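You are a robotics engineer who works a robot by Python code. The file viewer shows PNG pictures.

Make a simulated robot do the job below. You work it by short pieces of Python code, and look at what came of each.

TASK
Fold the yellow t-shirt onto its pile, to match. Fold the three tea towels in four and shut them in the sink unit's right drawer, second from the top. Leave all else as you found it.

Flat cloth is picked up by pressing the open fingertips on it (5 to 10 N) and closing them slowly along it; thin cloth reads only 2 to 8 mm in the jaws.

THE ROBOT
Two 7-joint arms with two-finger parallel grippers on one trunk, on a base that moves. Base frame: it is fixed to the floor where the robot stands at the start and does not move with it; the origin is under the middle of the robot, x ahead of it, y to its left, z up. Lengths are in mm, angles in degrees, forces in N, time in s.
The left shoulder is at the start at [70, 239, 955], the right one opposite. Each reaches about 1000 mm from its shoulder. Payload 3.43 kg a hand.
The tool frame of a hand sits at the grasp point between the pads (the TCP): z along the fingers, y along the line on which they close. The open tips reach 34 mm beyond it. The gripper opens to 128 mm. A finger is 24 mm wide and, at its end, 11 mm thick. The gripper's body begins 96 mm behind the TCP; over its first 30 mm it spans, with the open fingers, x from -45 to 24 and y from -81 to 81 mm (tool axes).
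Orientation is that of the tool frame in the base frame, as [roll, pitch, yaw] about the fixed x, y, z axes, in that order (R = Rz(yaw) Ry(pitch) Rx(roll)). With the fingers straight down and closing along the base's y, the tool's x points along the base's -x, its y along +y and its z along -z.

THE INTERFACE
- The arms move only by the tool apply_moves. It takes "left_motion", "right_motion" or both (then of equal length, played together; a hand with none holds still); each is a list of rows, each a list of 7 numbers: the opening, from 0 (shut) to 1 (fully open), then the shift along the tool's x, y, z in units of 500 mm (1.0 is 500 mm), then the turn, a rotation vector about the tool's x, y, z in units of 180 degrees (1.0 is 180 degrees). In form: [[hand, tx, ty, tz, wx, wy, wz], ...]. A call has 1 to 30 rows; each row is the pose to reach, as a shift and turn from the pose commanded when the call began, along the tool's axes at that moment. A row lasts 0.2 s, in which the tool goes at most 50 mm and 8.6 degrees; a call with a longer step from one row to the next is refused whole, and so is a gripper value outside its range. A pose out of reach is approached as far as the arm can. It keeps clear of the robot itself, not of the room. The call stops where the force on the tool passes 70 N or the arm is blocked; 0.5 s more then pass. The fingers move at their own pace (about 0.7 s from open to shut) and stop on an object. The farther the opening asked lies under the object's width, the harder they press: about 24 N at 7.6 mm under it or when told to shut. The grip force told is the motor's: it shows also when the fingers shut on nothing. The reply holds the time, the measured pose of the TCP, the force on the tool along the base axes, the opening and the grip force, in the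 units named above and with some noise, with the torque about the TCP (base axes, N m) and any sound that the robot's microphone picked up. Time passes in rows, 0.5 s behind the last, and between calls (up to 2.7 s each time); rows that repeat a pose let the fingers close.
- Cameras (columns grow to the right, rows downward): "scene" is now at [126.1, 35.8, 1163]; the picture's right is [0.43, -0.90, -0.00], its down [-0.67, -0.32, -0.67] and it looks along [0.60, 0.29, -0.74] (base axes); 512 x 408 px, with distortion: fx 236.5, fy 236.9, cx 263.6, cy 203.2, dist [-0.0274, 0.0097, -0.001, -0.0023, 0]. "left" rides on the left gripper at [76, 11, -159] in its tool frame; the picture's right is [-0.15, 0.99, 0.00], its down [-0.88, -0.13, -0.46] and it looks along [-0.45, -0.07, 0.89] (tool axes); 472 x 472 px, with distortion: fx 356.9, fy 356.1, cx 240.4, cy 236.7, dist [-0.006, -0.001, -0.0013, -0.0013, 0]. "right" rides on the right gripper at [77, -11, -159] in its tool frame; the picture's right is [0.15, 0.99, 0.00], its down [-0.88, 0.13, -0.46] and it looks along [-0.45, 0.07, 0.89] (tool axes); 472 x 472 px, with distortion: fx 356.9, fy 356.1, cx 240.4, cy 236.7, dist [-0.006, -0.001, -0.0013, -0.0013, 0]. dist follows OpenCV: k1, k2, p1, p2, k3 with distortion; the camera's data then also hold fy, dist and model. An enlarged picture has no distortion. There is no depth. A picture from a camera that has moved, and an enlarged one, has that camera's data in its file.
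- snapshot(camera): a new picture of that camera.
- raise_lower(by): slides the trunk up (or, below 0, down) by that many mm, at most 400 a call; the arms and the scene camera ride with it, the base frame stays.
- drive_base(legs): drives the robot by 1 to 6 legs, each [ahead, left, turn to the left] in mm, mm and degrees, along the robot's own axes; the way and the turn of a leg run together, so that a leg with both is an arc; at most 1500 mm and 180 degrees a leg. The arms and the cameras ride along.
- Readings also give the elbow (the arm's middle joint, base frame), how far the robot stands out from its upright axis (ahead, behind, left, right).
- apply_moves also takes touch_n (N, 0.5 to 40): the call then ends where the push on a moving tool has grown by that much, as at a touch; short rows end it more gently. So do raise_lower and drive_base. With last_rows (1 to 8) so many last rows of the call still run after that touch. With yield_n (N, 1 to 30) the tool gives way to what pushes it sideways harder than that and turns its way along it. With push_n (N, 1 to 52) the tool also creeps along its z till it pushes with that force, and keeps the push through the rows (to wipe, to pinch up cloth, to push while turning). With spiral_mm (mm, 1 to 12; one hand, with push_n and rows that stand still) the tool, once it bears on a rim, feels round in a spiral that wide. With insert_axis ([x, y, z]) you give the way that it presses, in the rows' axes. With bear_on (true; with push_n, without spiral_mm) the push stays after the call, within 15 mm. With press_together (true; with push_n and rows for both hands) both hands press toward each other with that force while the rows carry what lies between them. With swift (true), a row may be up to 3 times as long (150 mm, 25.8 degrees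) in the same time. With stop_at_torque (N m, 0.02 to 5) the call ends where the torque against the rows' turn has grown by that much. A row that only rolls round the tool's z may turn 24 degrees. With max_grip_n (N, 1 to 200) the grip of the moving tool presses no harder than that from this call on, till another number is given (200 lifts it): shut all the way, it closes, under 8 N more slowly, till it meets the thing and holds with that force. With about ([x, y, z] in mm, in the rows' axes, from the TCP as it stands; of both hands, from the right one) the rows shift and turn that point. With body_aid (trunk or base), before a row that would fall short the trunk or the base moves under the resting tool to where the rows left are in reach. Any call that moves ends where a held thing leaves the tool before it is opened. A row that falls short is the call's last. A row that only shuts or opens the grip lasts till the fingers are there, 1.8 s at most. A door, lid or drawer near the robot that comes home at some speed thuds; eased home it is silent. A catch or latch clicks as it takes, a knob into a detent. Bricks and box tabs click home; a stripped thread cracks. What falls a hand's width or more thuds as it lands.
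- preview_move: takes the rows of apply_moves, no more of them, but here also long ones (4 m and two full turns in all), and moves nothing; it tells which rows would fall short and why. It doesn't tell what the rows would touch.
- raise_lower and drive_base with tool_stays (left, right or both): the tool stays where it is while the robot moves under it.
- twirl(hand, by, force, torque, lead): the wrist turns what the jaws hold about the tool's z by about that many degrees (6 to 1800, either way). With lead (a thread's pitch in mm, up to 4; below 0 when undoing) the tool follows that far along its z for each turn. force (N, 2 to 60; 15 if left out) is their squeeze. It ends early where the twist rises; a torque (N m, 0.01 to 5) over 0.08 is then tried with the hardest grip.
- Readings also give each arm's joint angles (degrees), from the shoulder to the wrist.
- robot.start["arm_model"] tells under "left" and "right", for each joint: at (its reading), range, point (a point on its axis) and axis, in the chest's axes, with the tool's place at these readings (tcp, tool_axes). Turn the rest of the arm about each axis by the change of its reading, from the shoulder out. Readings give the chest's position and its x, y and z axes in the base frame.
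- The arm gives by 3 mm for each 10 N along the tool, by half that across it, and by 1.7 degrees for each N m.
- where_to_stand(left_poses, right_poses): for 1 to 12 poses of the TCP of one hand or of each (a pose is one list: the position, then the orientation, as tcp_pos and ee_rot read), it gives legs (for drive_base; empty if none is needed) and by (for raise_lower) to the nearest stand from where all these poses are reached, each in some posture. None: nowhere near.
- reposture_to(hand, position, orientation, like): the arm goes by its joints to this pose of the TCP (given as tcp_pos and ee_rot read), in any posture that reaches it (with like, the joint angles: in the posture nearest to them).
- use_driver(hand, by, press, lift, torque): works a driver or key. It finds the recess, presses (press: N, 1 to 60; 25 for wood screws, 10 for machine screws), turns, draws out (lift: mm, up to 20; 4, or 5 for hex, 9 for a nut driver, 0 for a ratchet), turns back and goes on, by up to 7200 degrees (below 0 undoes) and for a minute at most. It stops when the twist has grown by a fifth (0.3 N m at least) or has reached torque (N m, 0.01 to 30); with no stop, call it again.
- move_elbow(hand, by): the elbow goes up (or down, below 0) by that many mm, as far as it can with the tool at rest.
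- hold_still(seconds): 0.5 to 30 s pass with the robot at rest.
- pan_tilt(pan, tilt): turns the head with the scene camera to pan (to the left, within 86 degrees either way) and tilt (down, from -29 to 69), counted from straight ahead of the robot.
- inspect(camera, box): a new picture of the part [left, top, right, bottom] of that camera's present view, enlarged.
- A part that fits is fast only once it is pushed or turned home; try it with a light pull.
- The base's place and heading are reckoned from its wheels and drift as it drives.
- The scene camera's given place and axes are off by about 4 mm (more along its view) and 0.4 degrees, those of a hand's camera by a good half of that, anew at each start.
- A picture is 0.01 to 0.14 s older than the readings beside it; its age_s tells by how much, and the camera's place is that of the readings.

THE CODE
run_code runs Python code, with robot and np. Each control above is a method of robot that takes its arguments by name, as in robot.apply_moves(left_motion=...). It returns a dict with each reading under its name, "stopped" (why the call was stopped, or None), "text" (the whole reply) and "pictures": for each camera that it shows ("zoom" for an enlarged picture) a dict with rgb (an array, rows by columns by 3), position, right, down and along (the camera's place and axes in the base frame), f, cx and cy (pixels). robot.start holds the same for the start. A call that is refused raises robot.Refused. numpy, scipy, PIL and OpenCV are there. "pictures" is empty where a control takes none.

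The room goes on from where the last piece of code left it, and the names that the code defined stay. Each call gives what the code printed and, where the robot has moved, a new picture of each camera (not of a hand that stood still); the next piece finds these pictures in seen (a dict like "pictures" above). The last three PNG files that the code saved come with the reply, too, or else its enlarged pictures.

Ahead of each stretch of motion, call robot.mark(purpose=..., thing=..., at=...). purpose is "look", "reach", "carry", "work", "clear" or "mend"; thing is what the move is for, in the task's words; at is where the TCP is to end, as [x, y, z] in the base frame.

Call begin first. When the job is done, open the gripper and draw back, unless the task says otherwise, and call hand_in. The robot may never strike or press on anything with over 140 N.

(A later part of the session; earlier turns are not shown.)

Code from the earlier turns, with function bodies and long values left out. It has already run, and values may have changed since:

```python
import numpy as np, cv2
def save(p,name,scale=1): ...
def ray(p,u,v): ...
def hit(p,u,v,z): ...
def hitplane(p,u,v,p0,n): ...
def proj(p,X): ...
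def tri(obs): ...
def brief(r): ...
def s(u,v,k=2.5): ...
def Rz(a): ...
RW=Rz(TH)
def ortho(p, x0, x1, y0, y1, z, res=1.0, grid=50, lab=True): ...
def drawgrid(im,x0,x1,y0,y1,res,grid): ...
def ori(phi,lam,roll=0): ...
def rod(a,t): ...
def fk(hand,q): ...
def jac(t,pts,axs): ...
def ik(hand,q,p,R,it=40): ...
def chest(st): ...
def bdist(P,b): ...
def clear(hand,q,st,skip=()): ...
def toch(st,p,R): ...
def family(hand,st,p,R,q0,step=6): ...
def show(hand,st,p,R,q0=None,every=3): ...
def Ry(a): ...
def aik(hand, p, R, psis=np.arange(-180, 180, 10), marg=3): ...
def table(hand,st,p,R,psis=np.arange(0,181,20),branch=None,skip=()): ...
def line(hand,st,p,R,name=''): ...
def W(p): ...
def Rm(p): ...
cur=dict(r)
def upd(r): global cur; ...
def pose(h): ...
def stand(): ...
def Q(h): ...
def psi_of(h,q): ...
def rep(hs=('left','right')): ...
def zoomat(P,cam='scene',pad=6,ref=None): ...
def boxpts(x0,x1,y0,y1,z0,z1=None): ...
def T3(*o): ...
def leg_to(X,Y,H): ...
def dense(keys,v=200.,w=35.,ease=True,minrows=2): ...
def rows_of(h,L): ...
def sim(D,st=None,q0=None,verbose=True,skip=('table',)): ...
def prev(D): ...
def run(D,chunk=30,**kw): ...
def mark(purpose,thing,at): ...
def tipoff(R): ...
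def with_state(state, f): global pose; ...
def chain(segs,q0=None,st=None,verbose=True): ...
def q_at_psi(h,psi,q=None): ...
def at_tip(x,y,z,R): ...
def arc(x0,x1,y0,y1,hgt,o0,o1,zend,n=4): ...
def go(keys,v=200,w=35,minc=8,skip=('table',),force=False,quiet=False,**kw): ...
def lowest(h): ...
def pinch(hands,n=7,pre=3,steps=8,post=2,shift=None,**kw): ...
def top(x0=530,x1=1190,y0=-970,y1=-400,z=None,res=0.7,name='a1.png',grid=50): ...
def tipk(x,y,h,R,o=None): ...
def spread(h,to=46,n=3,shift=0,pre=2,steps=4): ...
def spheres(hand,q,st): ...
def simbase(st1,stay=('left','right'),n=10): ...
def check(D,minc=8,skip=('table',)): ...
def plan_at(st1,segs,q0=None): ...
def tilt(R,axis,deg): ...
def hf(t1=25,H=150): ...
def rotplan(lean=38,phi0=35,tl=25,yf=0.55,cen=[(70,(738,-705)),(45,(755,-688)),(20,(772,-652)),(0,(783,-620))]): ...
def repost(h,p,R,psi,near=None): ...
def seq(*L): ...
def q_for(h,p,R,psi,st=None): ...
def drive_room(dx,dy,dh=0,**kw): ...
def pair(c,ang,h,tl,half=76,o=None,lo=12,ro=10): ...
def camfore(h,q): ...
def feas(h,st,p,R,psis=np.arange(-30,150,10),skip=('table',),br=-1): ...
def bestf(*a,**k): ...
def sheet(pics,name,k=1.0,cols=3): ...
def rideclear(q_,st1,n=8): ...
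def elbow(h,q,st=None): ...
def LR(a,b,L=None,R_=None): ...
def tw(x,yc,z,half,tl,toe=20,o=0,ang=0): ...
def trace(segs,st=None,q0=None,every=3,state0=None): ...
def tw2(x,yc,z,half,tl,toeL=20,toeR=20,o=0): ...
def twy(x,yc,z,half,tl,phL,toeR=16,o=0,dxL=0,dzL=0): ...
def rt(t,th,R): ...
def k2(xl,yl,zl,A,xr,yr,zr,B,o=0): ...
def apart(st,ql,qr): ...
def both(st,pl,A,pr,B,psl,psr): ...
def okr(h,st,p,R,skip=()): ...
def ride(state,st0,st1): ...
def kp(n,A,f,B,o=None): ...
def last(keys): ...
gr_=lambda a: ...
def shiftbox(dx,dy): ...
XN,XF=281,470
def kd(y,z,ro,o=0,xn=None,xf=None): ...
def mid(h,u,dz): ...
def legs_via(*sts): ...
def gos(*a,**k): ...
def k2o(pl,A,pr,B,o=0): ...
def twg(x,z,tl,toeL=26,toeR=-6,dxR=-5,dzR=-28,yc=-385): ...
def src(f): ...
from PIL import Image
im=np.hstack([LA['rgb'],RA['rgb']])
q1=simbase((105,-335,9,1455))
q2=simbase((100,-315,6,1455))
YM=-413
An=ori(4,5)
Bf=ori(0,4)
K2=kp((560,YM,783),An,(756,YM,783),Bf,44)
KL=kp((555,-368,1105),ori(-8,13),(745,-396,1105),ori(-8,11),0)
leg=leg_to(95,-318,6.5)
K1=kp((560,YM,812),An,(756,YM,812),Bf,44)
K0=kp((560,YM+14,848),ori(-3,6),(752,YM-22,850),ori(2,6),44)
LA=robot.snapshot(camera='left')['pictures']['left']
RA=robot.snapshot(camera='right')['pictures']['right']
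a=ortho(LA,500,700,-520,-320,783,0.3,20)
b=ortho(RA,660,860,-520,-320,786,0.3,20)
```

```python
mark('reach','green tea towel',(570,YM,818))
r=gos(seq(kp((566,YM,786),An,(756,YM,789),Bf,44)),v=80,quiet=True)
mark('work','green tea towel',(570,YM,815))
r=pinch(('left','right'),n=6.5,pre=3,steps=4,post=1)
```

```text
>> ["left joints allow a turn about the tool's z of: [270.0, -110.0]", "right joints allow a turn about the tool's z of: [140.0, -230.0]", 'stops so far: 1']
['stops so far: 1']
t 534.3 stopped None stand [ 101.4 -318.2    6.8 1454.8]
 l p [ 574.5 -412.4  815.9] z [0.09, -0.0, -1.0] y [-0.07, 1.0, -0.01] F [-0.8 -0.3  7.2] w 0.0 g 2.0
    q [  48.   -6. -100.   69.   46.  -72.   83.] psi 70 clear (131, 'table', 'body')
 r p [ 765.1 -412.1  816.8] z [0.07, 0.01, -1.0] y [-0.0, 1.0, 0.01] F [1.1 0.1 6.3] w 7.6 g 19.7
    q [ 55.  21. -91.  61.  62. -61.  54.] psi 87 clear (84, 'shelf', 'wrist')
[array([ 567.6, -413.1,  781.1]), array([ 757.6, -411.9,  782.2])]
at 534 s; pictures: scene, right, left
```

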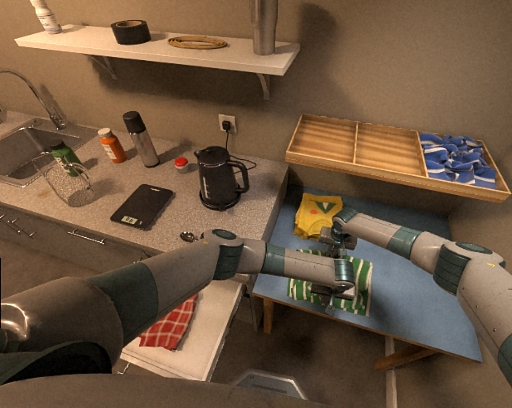

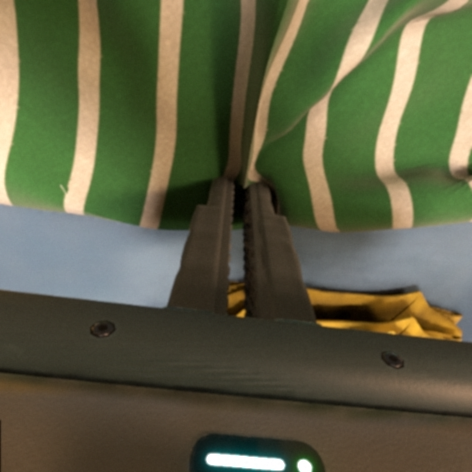

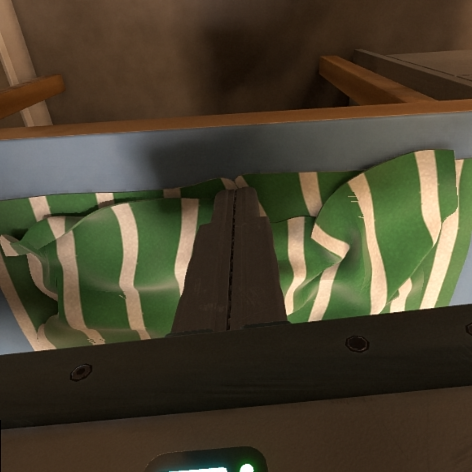

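```python
r=robot.inspect(camera='left',box=[150,130,330,310]); save(r['pictures']['zoom'],'a1.png')
upd(r); print(cur['left_width'],cur['left_grasp_force'],cur['right_width'],cur['right_grasp_force'])
Z=top(500,860,-640,-200,res=0.5,name='a2.png',grid=20)
```

```text
0.0 2.0 7.6 19.7
at 534 s; pictures: a1.png, a2.png
```

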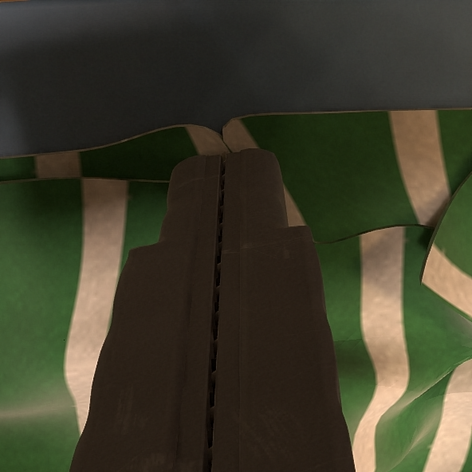

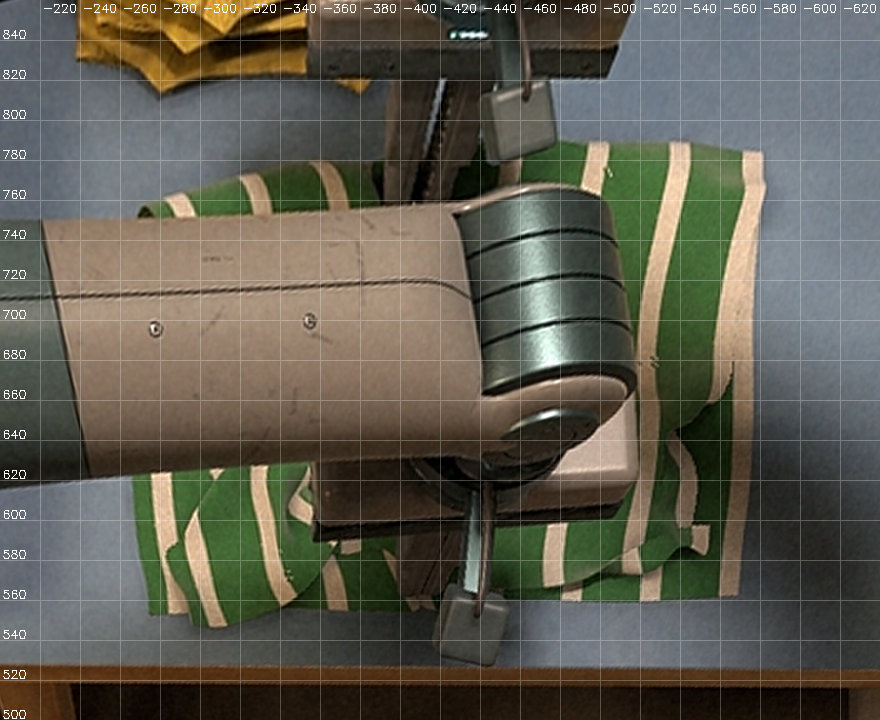

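```python
mark('carry','green tea towel',(574,YM,842))
r=go(seq(kp((566,YM,806),An,(757,YM,806),Bf,0)),v=60,quiet=True); rep()
r=robot.inspect(camera='left',box=[110,90,370,350]); save(r['pictures']['zoom'],'a1.png')
```

```text
>> ["left joints allow a turn about the tool's z of: [270.0, -110.0]", "right joints allow a turn about the tool's z of: [140.0, -230.0]", 'stops so far: 1']
t 535.8 stopped None stand [ 102.9 -318.6    6.8 1454.8]
 l p [ 572.7 -412.   838.2] z [0.09, 0.01, -1.0] y [-0.07, 1.0, 0.0] F [-0.4  0.3 -0.3] w 0.0 g 0.0
    q [ 50.  -5. -99.  73.  47. -75.  85.] psi 70 clear (155, 'table', 'body')
 r p [ 763.7 -413.8  836.7] z [0.07, -0.0, -1.0] y [-0.0, 1.0, -0.01] F [ 1.  -1.5 -0.7] w 1.9 g 5.5
    q [ 56.  23. -90.  66.  61. -63.  57.] psi 86 clear (74, 'shelf', 'wrist')
at 536 s; pictures: scene, right, left, a1.png
```

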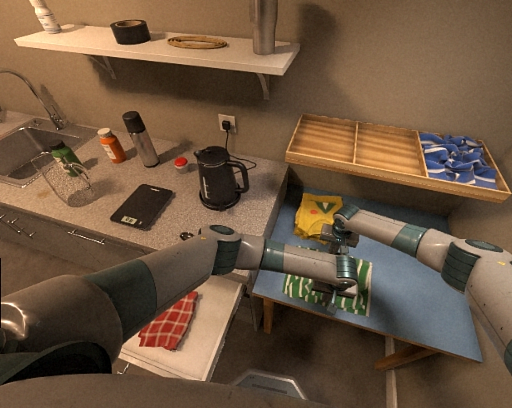

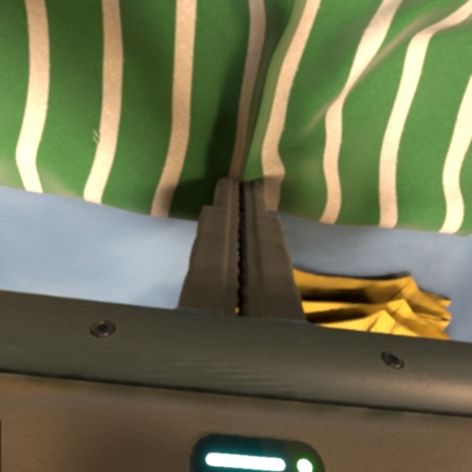

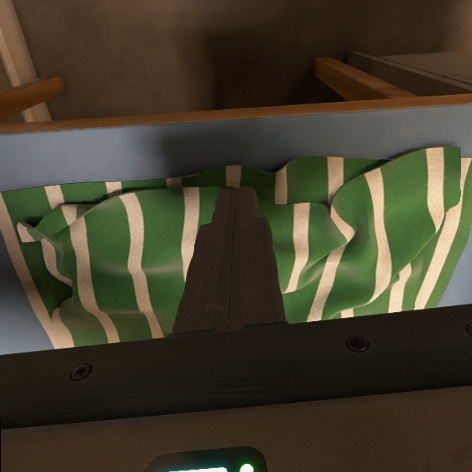

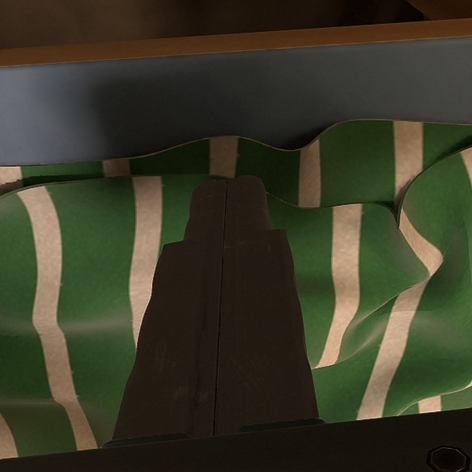

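```python
mark('mend','green tea towel',(574,YM,842))
p,R=pose('left')
r=go({'left':[(p,R,44)]},quiet=True)
LA=robot.snapshot(camera='left')['pictures']['left']
save(ortho(LA,520,680,-520,-320,784,0.22,20),'a1.png')
Z=top(500,700,-620,-220,res=0.4,name='a2.png',grid=20)
rep()
```

```text
>> ["left joints allow a turn about the tool's z of: [270.0, -110.0]", 'stops so far: 1']
t 537.2 stopped None stand [ 102.8 -318.4    6.8 1454.8]
 l p [ 573.3 -411.7  838.3] z [0.08, 0.01, -1.0] y [-0.07, 1.0, 0.0] F [-0.6  0.3 -0.1] w 44.1 g 0.0
    q [ 50.  -5. -99.  73.  47. -75.  85.] psi 70 clear (155, 'table', 'body')
 r p [ 763.9 -413.8  837. ] z [0.07, -0.01, -1.0] y [-0.0, 1.0, -0.01] F [ 1.3 -1.7 -0.7] w 1.9 g 5.7
    q [ 56.  23. -90.  66.  61. -63.  57.] psi 86 clear (74, 'shelf', 'wrist')
at 537 s; pictures: scene, left, a1.png, a2.png
```

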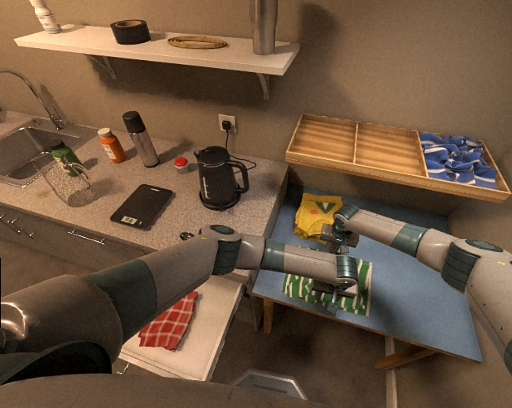

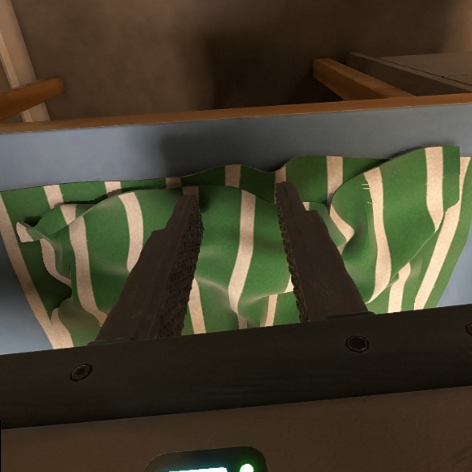

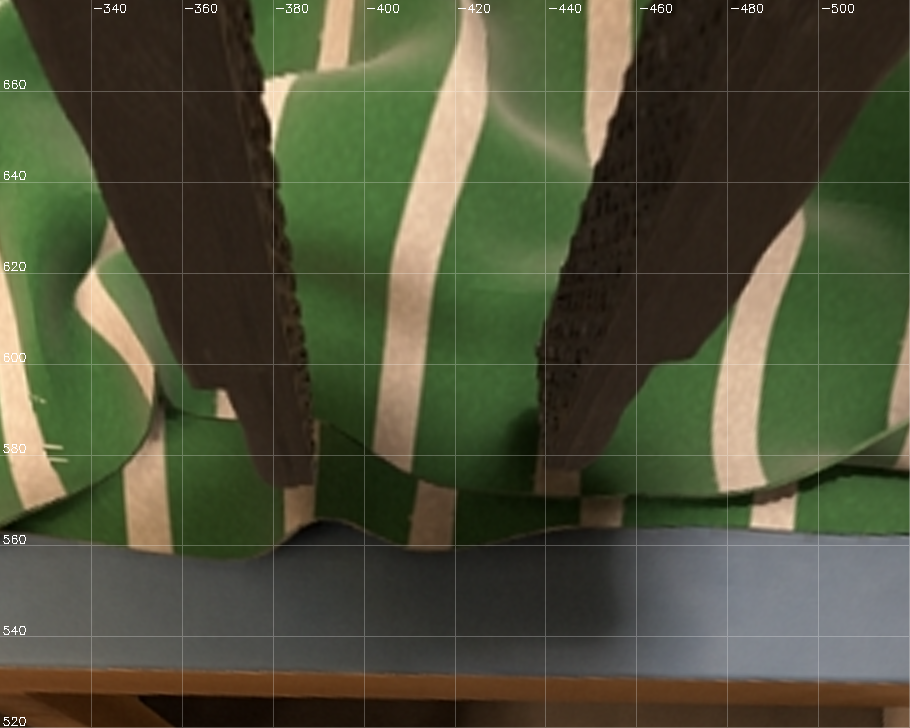

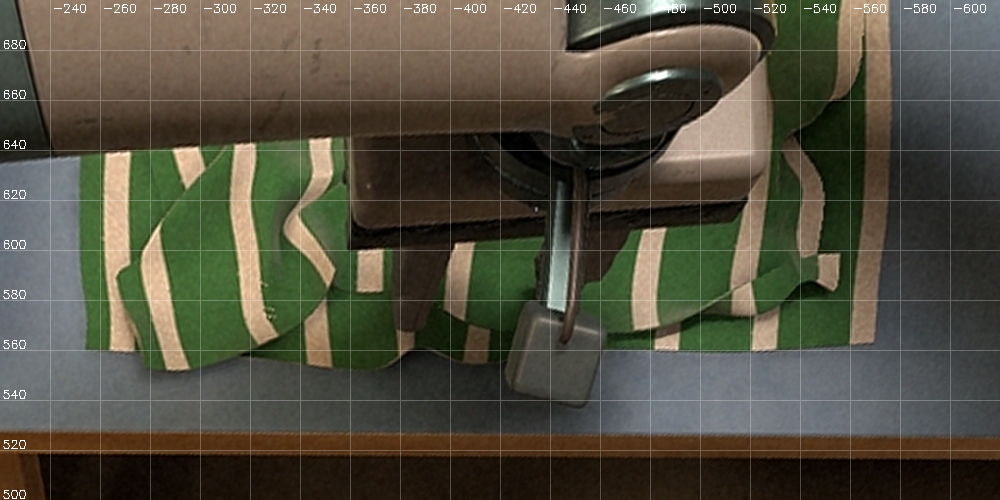

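```python
mark('mend','green tea towel',(569,-401,816))
An2=ori(4,4)
r=go({'left':[(at_tip(562,-401,799,An2),An2,46),(at_tip(562,-401,785,An2),An2,46)]},v=60,quiet=True)
r=pinch(('left',),n=6.5,pre=2,steps=6,post=1)
r=robot.inspect(camera='left',box=[150,130,330,310]); save(r['pictures']['zoom'],'a1.png')
```

```text
>> ["left joints allow a turn about the tool's z of: [270.0, -110.0]", 'stops so far: 1']
['stops so far: 1']
t 541.5 stopped None stand [ 102.2 -318.4    6.8 1454.8]
 l p [ 570.2 -401.4  815.8] z [0.07, 0.01, -1.0] y [-0.07, 1.0, 0.0] F [-0.5  0.   5.7] w 4.0 g 21.6
    q [ 48.  -4. -99.  71.  47. -73.  82.] psi 69 clear (132, 'table', 'body')
[array([ 562.5, -401.9,  781.2])]
at 542 s; pictures: scene, left, a1.png
```

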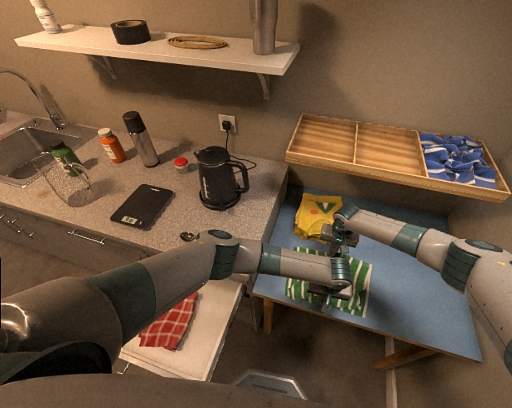

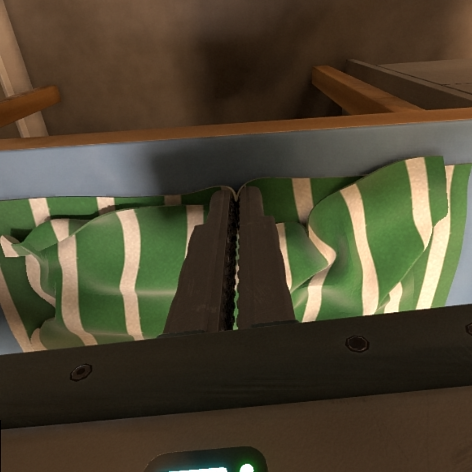

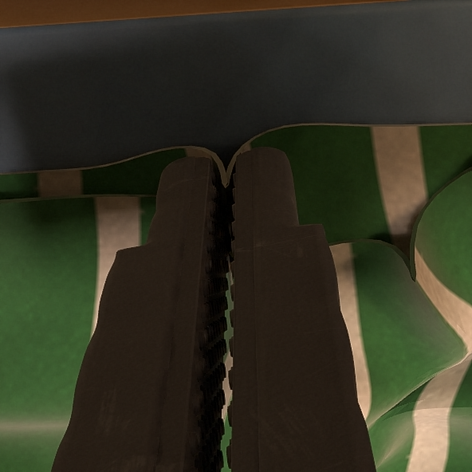

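```python
mark('carry','green tea towel',(560,-385,1030))
KA=kp((562,-402,830),An2,(757,-410,830),Bf,0)
KB=kp((559,-388,990),ori(-3,9),(754,-402,990),ori(-4,8),0)
r=gos(seq(KA,KB),v=130)
LA=robot.snapshot(camera='left')['pictures']['left']; RA=robot.snapshot(camera='right')['pictures']['right']
save(zoomat(boxpts(500,830,-560,-250,780).tolist()+boxpts(500,830,-560,-250,1000).tolist()),'a1.png')
```

```text
left rows 12 err 0.1 clear (173, 'counter', 'fore', 0) table (133, 0) psi 69..73 end 73 lim 19 q [ 62.   2. -92. 102.  54. -93.  90.]
right rows 12 err 0.1 clear (62, 'shelf', 'wrist', 4) table (152, 0) psi 84..86 end 84 lim 35 q [ 68.  31. -87.  92.  63. -80.  73.]
 arms apart (34, 1)
  >> ["left joints allow a turn about the tool's z of: [280.0, -110.0]", "right joints allow a turn about the tool's z of: [130.0, -250.0]", 'stops so far: 1']
t 544.5 stopped None stand [ 103.2 -318.4    6.8 1455.5]
 l p [ 562.7 -387.2 1022.3] z [0.16, -0.01, -0.99] y [0.05, 1.0, 0.0] F [-0.4  0.3 -0.3] w 4.0 g 21.5
    q [ 62.   2. -92. 103.  52. -94.  91.] psi 72 clear (203, 'kettle', 'elbow')
 r p [ 760.  -402.5 1025.1] z [0.14, -0.01, -0.99] y [0.07, 1.0, 0.0] F [ 0.9 -0.9 -0.6] w 1.9 g 6.5
    q [ 68.  31. -87.  92.  63. -80.  74.] psi 84 clear (80, 'shelf', 'body')
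Traceback (most recent call last):
  File "code216", line 6, in <module>
    save(zoomat(boxpts(500,830,-560,-250,780).tolist()+boxpts(500,830,-560,-250,1000).tolist()),'a1.png')
                ^^^^^^^^^^^^^^^^^^^^^^^^^^^^^^^^^^^^
AttributeError: 'list' object has no attribute 'tolist'
at 545 s; pictures: scene, right, left
```

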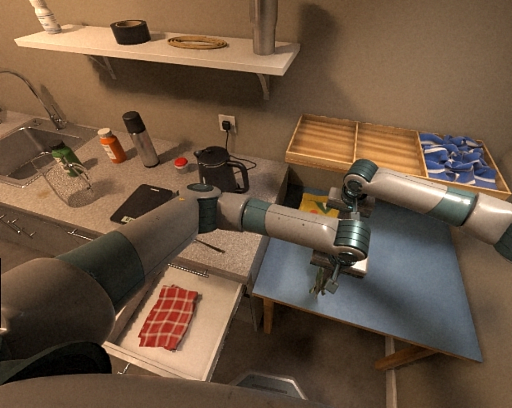

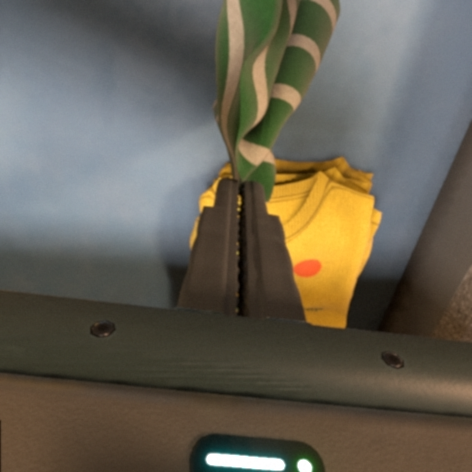

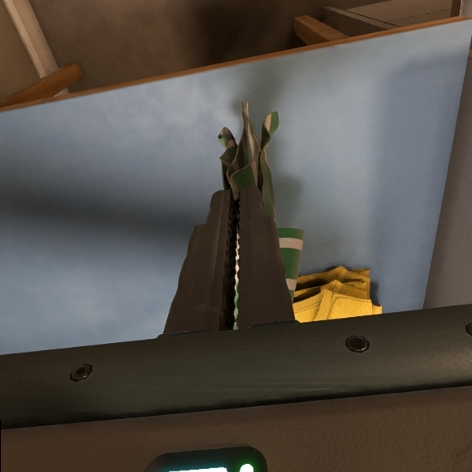

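```python
mark('carry','green tea towel',(300,150,1100))
r=gos(seq(kp((553,-368,1105),ori(-8,13),(748,-396,1105),ori(-8,11),0)),v=150)
state={h:(*pose(h),0) for h in ('left','right')}
st0=stand()
for f in np.linspace(0,1,7):
    st=np.array(st0)+(np.array((60,-270,58,st0[3]))-np.array(st0))*f
    print(st.round(),clear('left',Q('left'),st),clear('right',Q('right'),st),[v[0].round() for v in ride(state,st0,st).values()], np.hypot(st[0]-207,st[1]+113).round())
print(leg_to(60,-270,58))
```

```text
left rows 7 err 0.0 clear (198, 'kettle', 'elbow', 3) table (338, 0) psi 72..73 end 73 lim 13 q [  70.    4.  -86.  116.   60. -102.   92.]
right rows 7 err 0.0 clear (79, 'shelf', 'body', 0) table (341, 0) psi 83..84 end 83 lim 25 q [ 76.  32. -83. 101.  68. -90.  83.]
 arms apart (42, 1)
  >> ["left joints allow a turn about the tool's z of: [280.0, -90.0]", "right joints allow a turn about the tool's z of: [100.0, -260.0]", 'stops so far: 1']
t 547.3 stopped None stand [ 103.2 -318.2    6.8 1454.8]
 l p [ 555.  -367.9 1140.3] z [0.22, -0.04, -0.98] y [0.14, 0.99, -0.01] F [-0.2  0.1 -0.3] w 3.8 g 21.8
    q [ 74.   4. -89. 116.  63. -98.  94.] psi 78 clear (210, 'kettle', 'elbow')
 r p [ 750.9 -396.  1139.8] z [0.19, -0.03, -0.98] y [0.14, 0.99, -0.01] F [ 2.3 -0.4 -0.7] w 1.9 g 6.1
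    q [ 77.  33. -84. 102.  67. -90.  83.] psi 83 clear (125, 'shelf', 'body')
[ 103. -318.    7. 1455.] (210, 'kettle', 'elbow') (125, 'shelf', 'body') [array([ 555., -368., 1140.]), array([ 751., -396., 1140.])] 230.0
[  96. -310.   15. 1455.] (243, 'kettle', 'elbow') (133, 'shelf', 'body') [array([ 550., -292., 1140.]), array([ 748., -291., 1140.])] 226.0
[  89. -302.   24. 1455.] (297, 'kettle', 'elbow') (140, 'shelf', 'body') [array([ 535., -217., 1140.]), array([ 731., -186., 1140.])] 223.0
[  82. -294.   32. 1455.] (313, 'kettle', 'body') (146, 'kettle', 'body') [array([ 511., -144., 1140.]), array([ 699.,  -84., 1140.])] 220.0
[  74. -286.   41. 1455.] (323, 'kettle', 'body') (151, 'kettle', 'body') [array([ 476.,  -74., 1140.]), array([ 654.,   13., 1140.])] 218.0
[  67. -278.   49. 1455.] (323, 'kettle', 'body') (159, 'kettle', 'body') [array([ 433.,   -8., 1140.]), array([ 596.,  104., 1140.])] 216.0
[  60. -270.   58. 1455.] (349, 'counter', 'body') (195, 'wshelf', 'elbow') [array([ 382.,   51., 1140.]), array([ 527.,  186., 1140.])] 215.0
[-3.6, 64.4, 51.0]
at 547 s; pictures: scene, right, left
```

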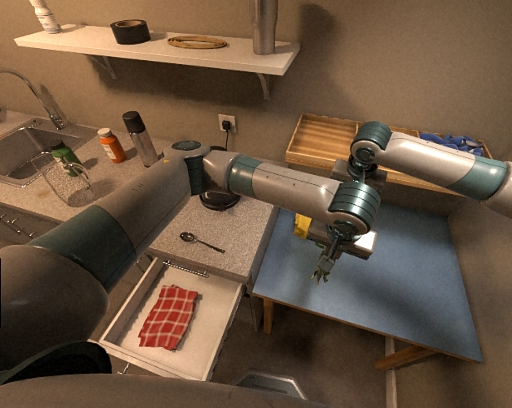

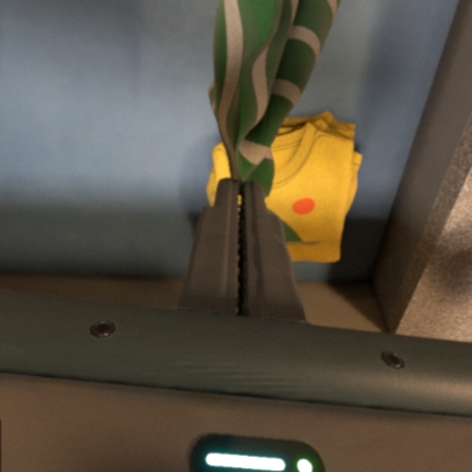

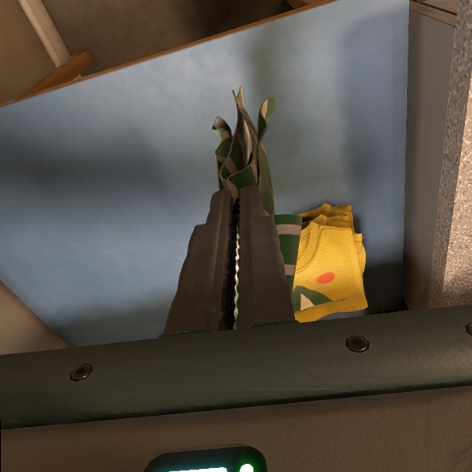

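```python
r=upd(robot.drive_base(legs=[leg_to(60,-270,58)])); shiftbox(-11,10); rep()
P=robot.snapshot(camera='scene')['pictures']['scene']; save(P,'a1.png',2)
print(XN,XF)
```

```text
t 550.2 stopped None stand [  65.3 -261.8   59.1 1454.7]
 l p [ 380.2   64.8 1139.9] z [0.16, 0.16, -0.97] y [-0.7, 0.72, -0.0] F [-0.6  0.1  0. ] w 3.6 g 20.7
    q [ 74.   4. -89. 116.  62. -98.  95.] psi 78 clear (340, 'kettle', 'body')
 r p [ 522.7  203.1 1139.7] z [0.14, 0.13, -0.98] y [-0.7, 0.71, -0.0] F [ 2.2  1.4 -0.9] w 1.9 g 6.2
    q [ 77.  33. -84. 102.  67. -90.  83.] psi 83 clear (181, 'wshelf', 'elbow')
281 470
at 550 s; pictures: scene, right, left, a1.png
```

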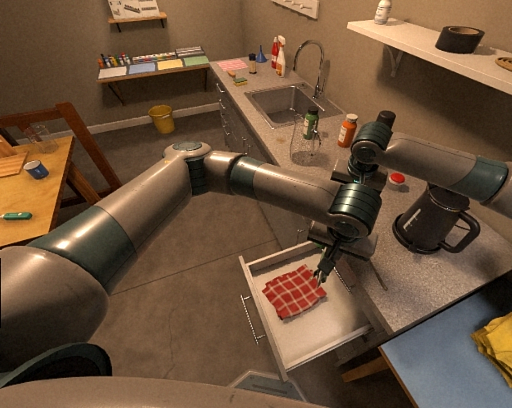

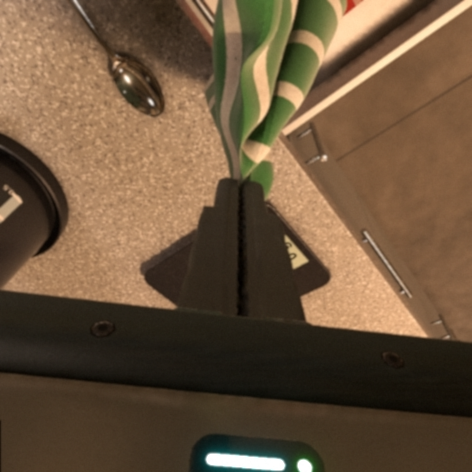

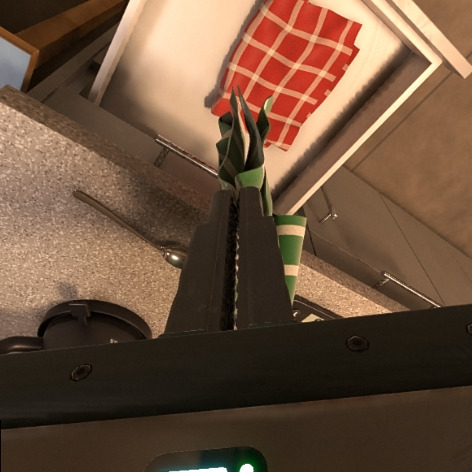

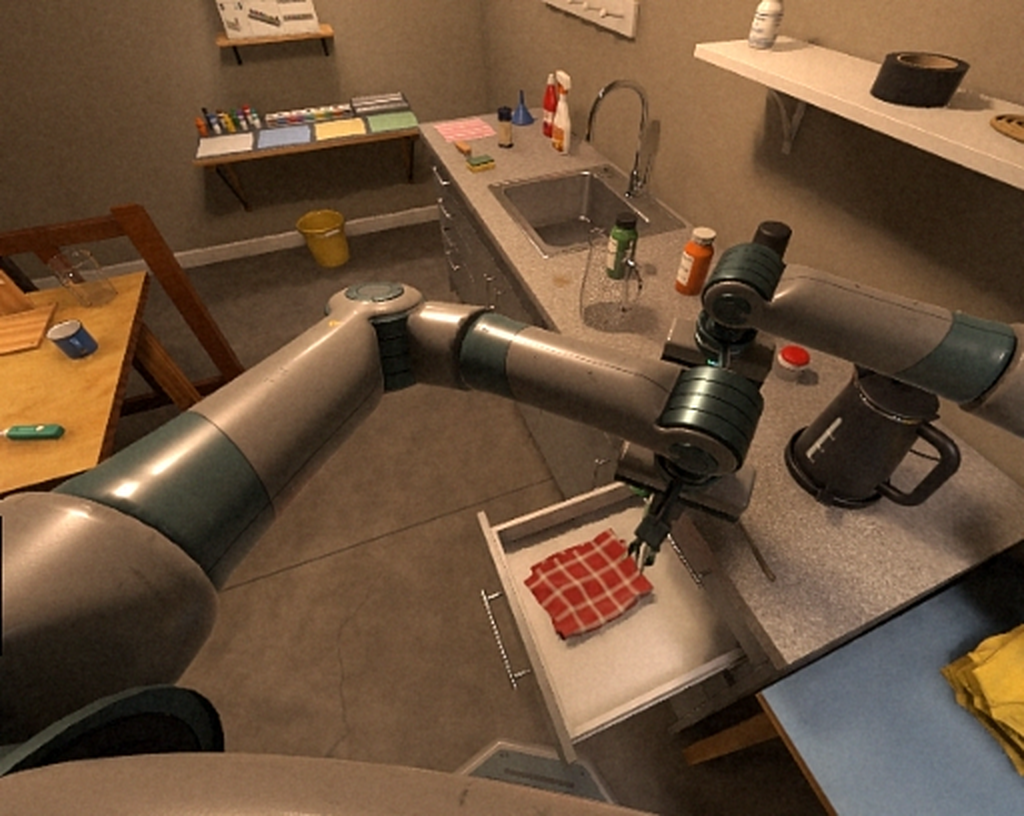

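```python
Z=top(140,620,-140,400,z=692,res=0.7,name='a1.png',grid=50)
Z=top(140,620,-140,400,z=636,res=0.7,name='a2.png',grid=50)
XN,XF=279,474
A18=ori(18,10)
Ka=kp((295,110,1065),A18,(480,170,1065),A18,0)
segs=[seq(Ka,kd(160,900,0),kd(160,810,0)),seq(kd(143,768,2),kd(100,738,6),kd(45,685,10),kd(0,640,12))]
chain(segs)
```

```text
left rows 14 err 0.1 clear (214, 'dpanel', 'body', 13) table (364, 13) psi 78..89 end 89 lim 18 q [  57.   21. -106.   95.   49.  -60.   29.]
right rows 14 err 0.1 clear (52, 'counter', 'body', 13) table (290, 13) psi 80..83 end 80 lim 19 q [ 52.  22. -89.  80.  49. -76. 124.]
 arms apart (33, 6)
left rows 9 err 0.1 clear (37, 'dpanel', 'body', 8) table (209, 8) psi 67..89 end 67 lim 26 q [  34.    3. -114.   73.   18.  -62.   47.]
right rows 9 err 0.1 clear (10, 'counter', 'fore', 8) table (43, 8) psi 80..89 end 89 lim 32 q [ 31.  33. -94.  80.  19. -50. 140.]
 arms apart (35, 0)
at 554 s; pictures: a1.png, a2.png
```

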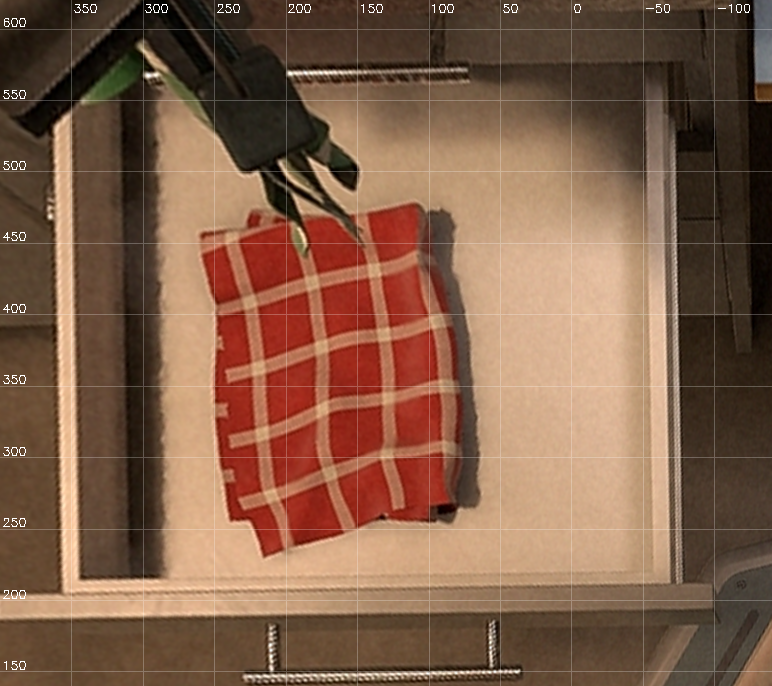

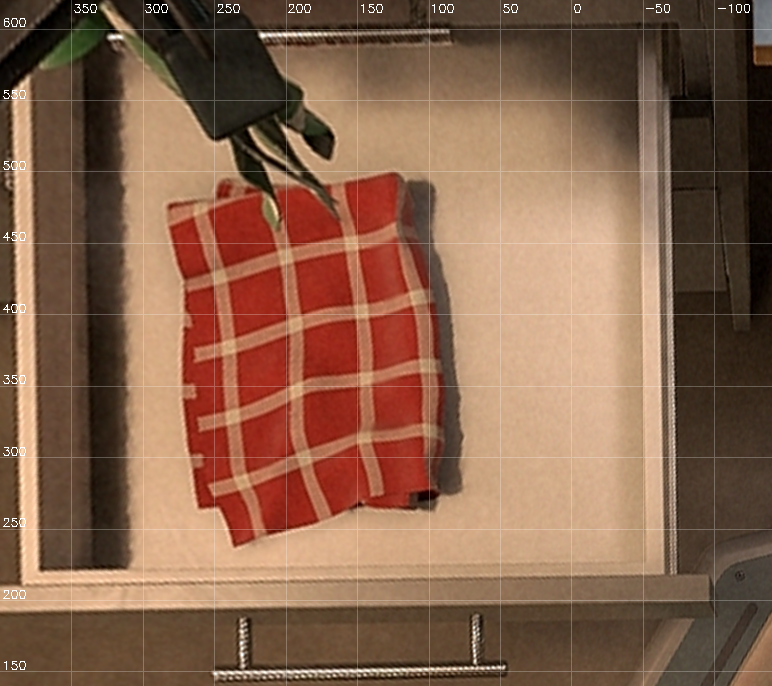

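```python
shiftbox(-15,13)
def kd2(y,z,ro,o=0,xn=268,xf=462,ln=7,lf=12,yn=0,yf=0):
    return kp((xn,y,z),rt((1,0,0),ro,ori(yn,ln)),(xf,y,z),rt((1,0,0),ro,ori(yf,lf)),o)
for kw in (dict(ln=9,lf=9),dict(ln=8,lf=12),dict(ln=7,lf=13),dict(ln=9,lf=12,xn=272,xf=466)):
    print(kw)
    segs=[seq(Ka,kd2(170,900,0,**kw),kd2(170,815,0,**kw)),seq(kd2(153,775,2,**kw),kd2(110,742,6,**kw),kd2(55,688,10,**kw),kd2(10,640,12,**kw)),seq(kd2(0,648,10,40,**kw),kd2(0,760,4,40,**kw))]
    chain(segs)
```

```text
{'ln': 9, 'lf': 9}
left rows 14 err 0.1 clear (218, 'dpanel', 'body', 13) table (375, 13) psi 78..90 end 90 lim 18 q [  57.   23. -106.   96.   50.  -60.   28.]
right rows 14 err 0.1 clear (61, 'counter', 'body', 13) table (300, 13) psi 79..83 end 79 lim 19 q [ 52.  21. -89.  79.  49. -77. 125.]
 arms apart (33, 7)
left rows 9 err 0.1 clear (33, 'dpanel', 'body', 8) table (217, 8) psi 68..90 end 68 lim 28 q [  34.    5. -114.   75.   17.  -62.   47.]
right rows 9 err 0.1 clear (15, 'counter', 'fore', 8) table (52, 8) psi 79..87 end 87 lim 31 q [ 31.  31. -94.  80.  19. -51. 141.]
 arms apart (34, 0)
left rows 7 err 0.1 clear (34, 'dpanel', 'body', 0) table (216, 1) psi 67..70 end 70 lim 28 q [  43.   12. -109.   99.   28.  -72.   46.]
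right rows 7 err 0.1 clear (15, 'counter', 'fore', 0) table (50, 1) psi 86..87 end 86 lim 31 q [ 40.  37. -94. 101.  32. -71. 138.]
 arms apart (34, 0)
{'ln': 8, 'lf': 12}
left rows 14 err 0.1 clear (219, 'dpanel', 'body', 13) table (373, 13) psi 78..90 end 90 lim 18 q [  57.   22. -106.   96.   51.  -60.   28.]
right rows 14 err 0.1 clear (66, 'counter', 'body', 13) table (301, 13) psi 79..83 end 80 lim 19 q [ 53.  20. -91.  80.  47. -79. 127.]
 arms apart (22, 10)
left rows 9 err 0.1 clear (35, 'dpanel', 'body', 8) table (214, 8) psi 69..90 end 69 lim 27 q [  34.    4. -114.   74.   19.  -62.   47.]
right rows 9 err 0.1 clear (25, 'counter', 'fore', 8) table (57, 8) psi 80..87 end 87 lim 27 q [ 32.  30. -96.  80.  16. -54. 145.]
 arms apart (22, 0)
left rows 7 err 0.1 clear (35, 'dpanel', 'body', 0) table (214, 1) psi 68..71 end 71 lim 27 q [  43.   11. -110.   99.   30.  -72.   46.]
right rows 7 err 0.1 clear (25, 'counter', 'fore', 0) table (54, 1) psi 86..87 end 86 lim 27 q [ 41.  36. -96. 101.  29. -74. 141.]
 arms apart (22, 0)
{'ln': 7, 'lf': 13}
left rows 14 err 0.1 clear (220, 'dpanel', 'body', 13) table (371, 13) psi 78..90 end 90 lim 18 q [  58.   22. -106.   95.   52.  -61.   27.]
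right rows 14 err 0.1 clear (68, 'counter', 'body', 13) table (302, 13) psi 79..83 end 80 lim 19 q [ 53.  19. -91.  80.  46. -79. 128.]
 arms apart (16, 11)
left rows 9 err 0.1 clear (37, 'dpanel', 'body', 8) table (212, 8) psi 69..90 end 69 lim 26 q [  35.    3. -115.   73.   20.  -63.   47.]
right rows 9 err 0.1 clear (28, 'counter', 'fore', 8) table (58, 8) psi 80..87 end 87 lim 26 q [ 32.  29. -97.  80.  15. -55. 146.]
 arms apart (16, 0)
left rows 7 err 0.1 clear (37, 'dpanel', 'body', 0) table (211, 1) psi 69..71 end 71 lim 26 q [  44.   10. -110.   98.   31.  -73.   46.]
right rows 7 err 0.1 clear (28, 'counter', 'fore', 0) table (56, 1) psi 86..87 end 86 lim 26 q [ 41.  36. -97. 101.  29. -75. 142.]
 arms apart (16, 0)
{'ln': 9, 'lf': 12, 'xn': 272, 'xf': 466}
left rows 14 err 0.1 clear (219, 'dpanel', 'body', 13) table (373, 13) psi 78..90 end 90 lim 18 q [  57.   22. -106.   96.   50.  -60.   28.]
right rows 14 err 0.1 clear (64, 'counter', 'body', 13) table (300, 13) psi 79..83 end 80 lim 19 q [ 53.  20. -91.  79.  47. -79. 127.]
 arms apart (25, 10)
left rows 9 err 0.1 clear (35, 'dpanel', 'body', 8) table (213, 8) psi 68..90 end 68 lim 27 q [  34.    4. -114.   74.   18.  -62.   47.]
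right rows 9 err 0.1 clear (22, 'counter', 'fore', 8) table (54, 8) psi 80..87 end 87 lim 27 q [ 32.  30. -96.  79.  16. -54. 145.]
 arms apart (26, 8)
left rows 7 err 0.1 clear (36, 'dpanel', 'body', 0) table (212, 1) psi 68..71 end 71 lim 27 q [  43.   11. -109.   99.   29.  -72.   46.]
right rows 7 err 0.1 clear (22, 'counter', 'fore', 0) table (52, 1) psi 86..88 end 86 lim 27 q [ 41.  36. -96. 101.  30. -74. 141.]
 arms apart (26, 6)
at 554 s; pictures: none, as the robot has not moved
```

```python
KW=dict(ln=9,lf=12,xn=270,xf=464)
mark('carry','green tea towel',(275,165,865))
r=gos(seq(Ka,kd2(165,920,0,**KW),kd2(165,835,0,**KW)),v=180)
LA=robot.snapshot(camera='left')['pictures']['left']; RA=robot.snapshot(camera='right')['pictures']['right']
Z=zoomat(list(boxpts(230,520,60,260,630))+list(boxpts(230,520,120,200,850))); save(Z,'a1.png',2)
```

```text
left rows 14 err 0.1 clear (233, 'counter', 'body', 13) table (381, 13) psi 78..90 end 90 lim 18 q [  59.   23. -106.   99.   50.  -62.   29.]
right rows 14 err 0.1 clear (81, 'counter', 'body', 13) table (309, 13) psi 79..83 end 80 lim 19 q [ 54.  21. -91.  84.  47. -81. 129.]
 arms apart (25, 10)
  >> ["left joints allow a turn about the tool's z of: [230.0, -210.0]", "right joints allow a turn about the tool's z of: [100.0, -320.0]", 'stops so far: 1']
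t 557.3 stopped None stand [  62.9 -261.2   59.1 1454.9]
 l p [273.3 165.8 870.2] z [0.15, -0.0, -0.99] y [0.0, 1.0, -0.0] F [-0.1 -0.2  0.5] w 3.4 g 20.2
    q [  59.   23. -105.   99.   50.  -62.   29.] psi 89 clear (235, 'counter', 'body')
 r p [466.  165.8 870.9] z [0.21, -0.0, -0.98] y [0.0, 1.0, -0.0] F [ 2.3  1.3 -0.3] w 1.9 g 5.6
    q [ 54.  22. -90.  84.  47. -82. 129.] psi 80 clear (86, 'counter', 'body')
at 558 s; pictures: scene, right, left, a1.png
```

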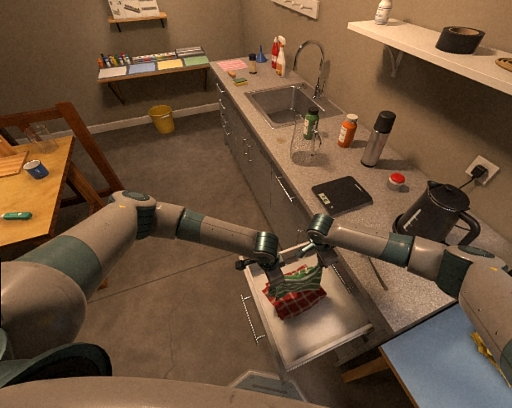

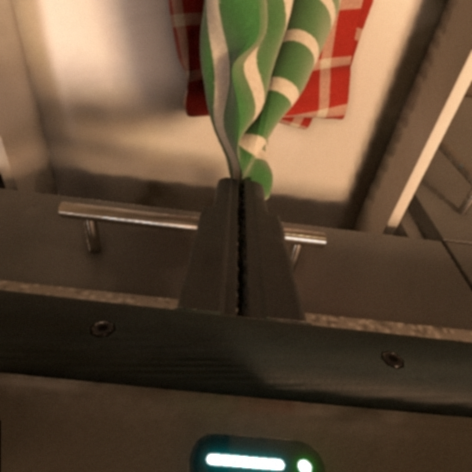

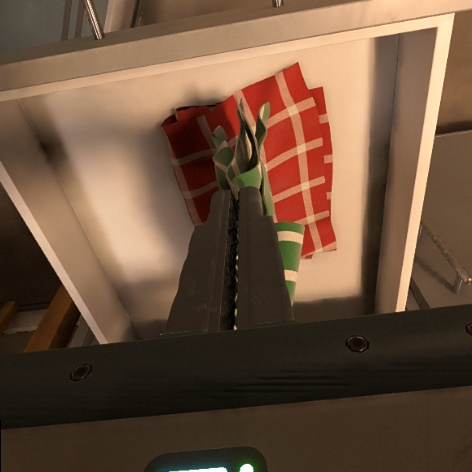

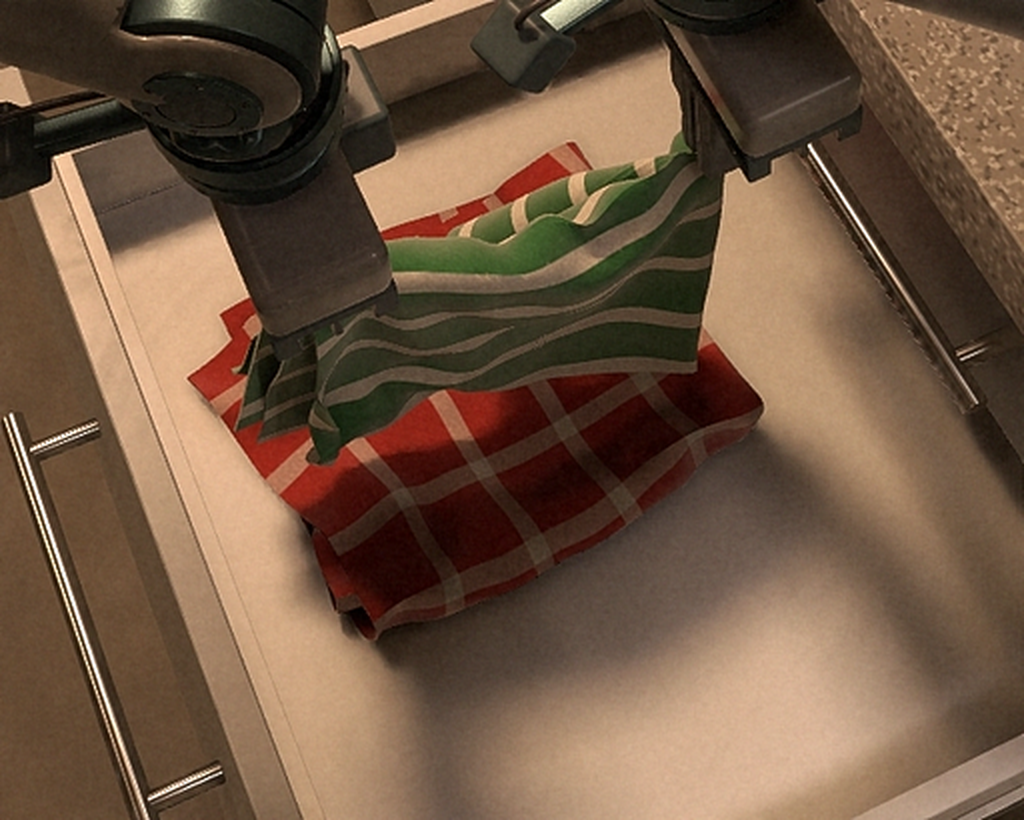

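```python
print(Z['rgb'].shape)
print('near right corner',T3((Z,322/2,462/2),(LA,222,130)))
print('near inner',T3((Z,258/2,441/2),(LA,238,102)))
print('near inner2',T3((Z,238/2,429/2),(LA,243,98)))
print('near left',T3((Z,238/2,372/2),(LA,268,102)))
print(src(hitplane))
for yy in (145,155,165): print(yy,Rm(hitplane(Z,697/2,372/2,W([0,yy,0]),RW@np.array([0,1,0.]))).round())
print('red pts',T3((Z,189/2,378/2),(LA,298,63)),T3((Z,372/2,638/2),(LA,163,123)),T3((Z,577/2,143/2),(LA,337,250)))
```

```text
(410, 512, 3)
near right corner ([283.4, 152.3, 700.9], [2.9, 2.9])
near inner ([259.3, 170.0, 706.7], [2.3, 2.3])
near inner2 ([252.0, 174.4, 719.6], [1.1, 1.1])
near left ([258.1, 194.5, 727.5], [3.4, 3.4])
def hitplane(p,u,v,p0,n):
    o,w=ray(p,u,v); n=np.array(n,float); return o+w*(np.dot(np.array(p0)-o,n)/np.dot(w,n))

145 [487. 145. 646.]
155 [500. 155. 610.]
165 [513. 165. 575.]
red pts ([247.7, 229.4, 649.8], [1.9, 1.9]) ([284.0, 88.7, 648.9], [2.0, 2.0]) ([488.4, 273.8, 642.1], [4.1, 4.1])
at 558 s; pictures: none, as the robot has not moved
```

```python
mark('carry','green tea towel',(275,5,675))
r=gos(seq(kd2(163,803,0,**KW),kd2(145,775,2,**KW),kd2(104,745,6,**KW),kd2(54,692,10,**KW),kd2(12,641,13,**KW)),v=130)
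LA=robot.snapshot(camera='left')['pictures']['left']; RA=robot.snapshot(camera='right')['pictures']['right']
Z=zoomat(list(boxpts(210,540,-70,300,630))); save(Z,'a1.png',2)
```

```text
left rows 13 err 0.1 clear (34, 'dpanel', 'body', 12) table (215, 12) psi 68..89 end 68 lim 27 q [  34.    4. -114.   74.   17.  -63.   47.]
right rows 13 err 0.1 clear (24, 'counter', 'fore', 12) table (55, 12) psi 80..87 end 87 lim 27 q [ 31.  30. -96.  80.  15. -53. 145.]
 arms apart (25, 0)
  >> ["left joints allow a turn about the tool's z of: [240.0, -180.0]", "right joints allow a turn about the tool's z of: [110.0, -360.0]", 'stops so far: 1']
t 561.8 stopped None stand [  63.1 -263.6   59.1 1455. ]
 l p [276.3   3.8 674.4] z [0.16, 0.22, -0.96] y [-0.0, 0.97, 0.23] F [-0.4 -0.   0.6] w 3.4 g 20.0
    q [  34.    4. -114.   74.   16.  -63.   47.] psi 68 clear (36, 'dpanel', 'body')
 r p [467.3   4.  674.5] z [0.2, 0.22, -0.95] y [0.0, 0.97, 0.23] F [1.5 1.3 0.2] w 2.1 g 5.9
    q [ 32.  31. -95.  80.  15. -53. 145.] psi 87 clear (21, 'counter', 'fore')
at 562 s; pictures: scene, right, left, a1.png
```

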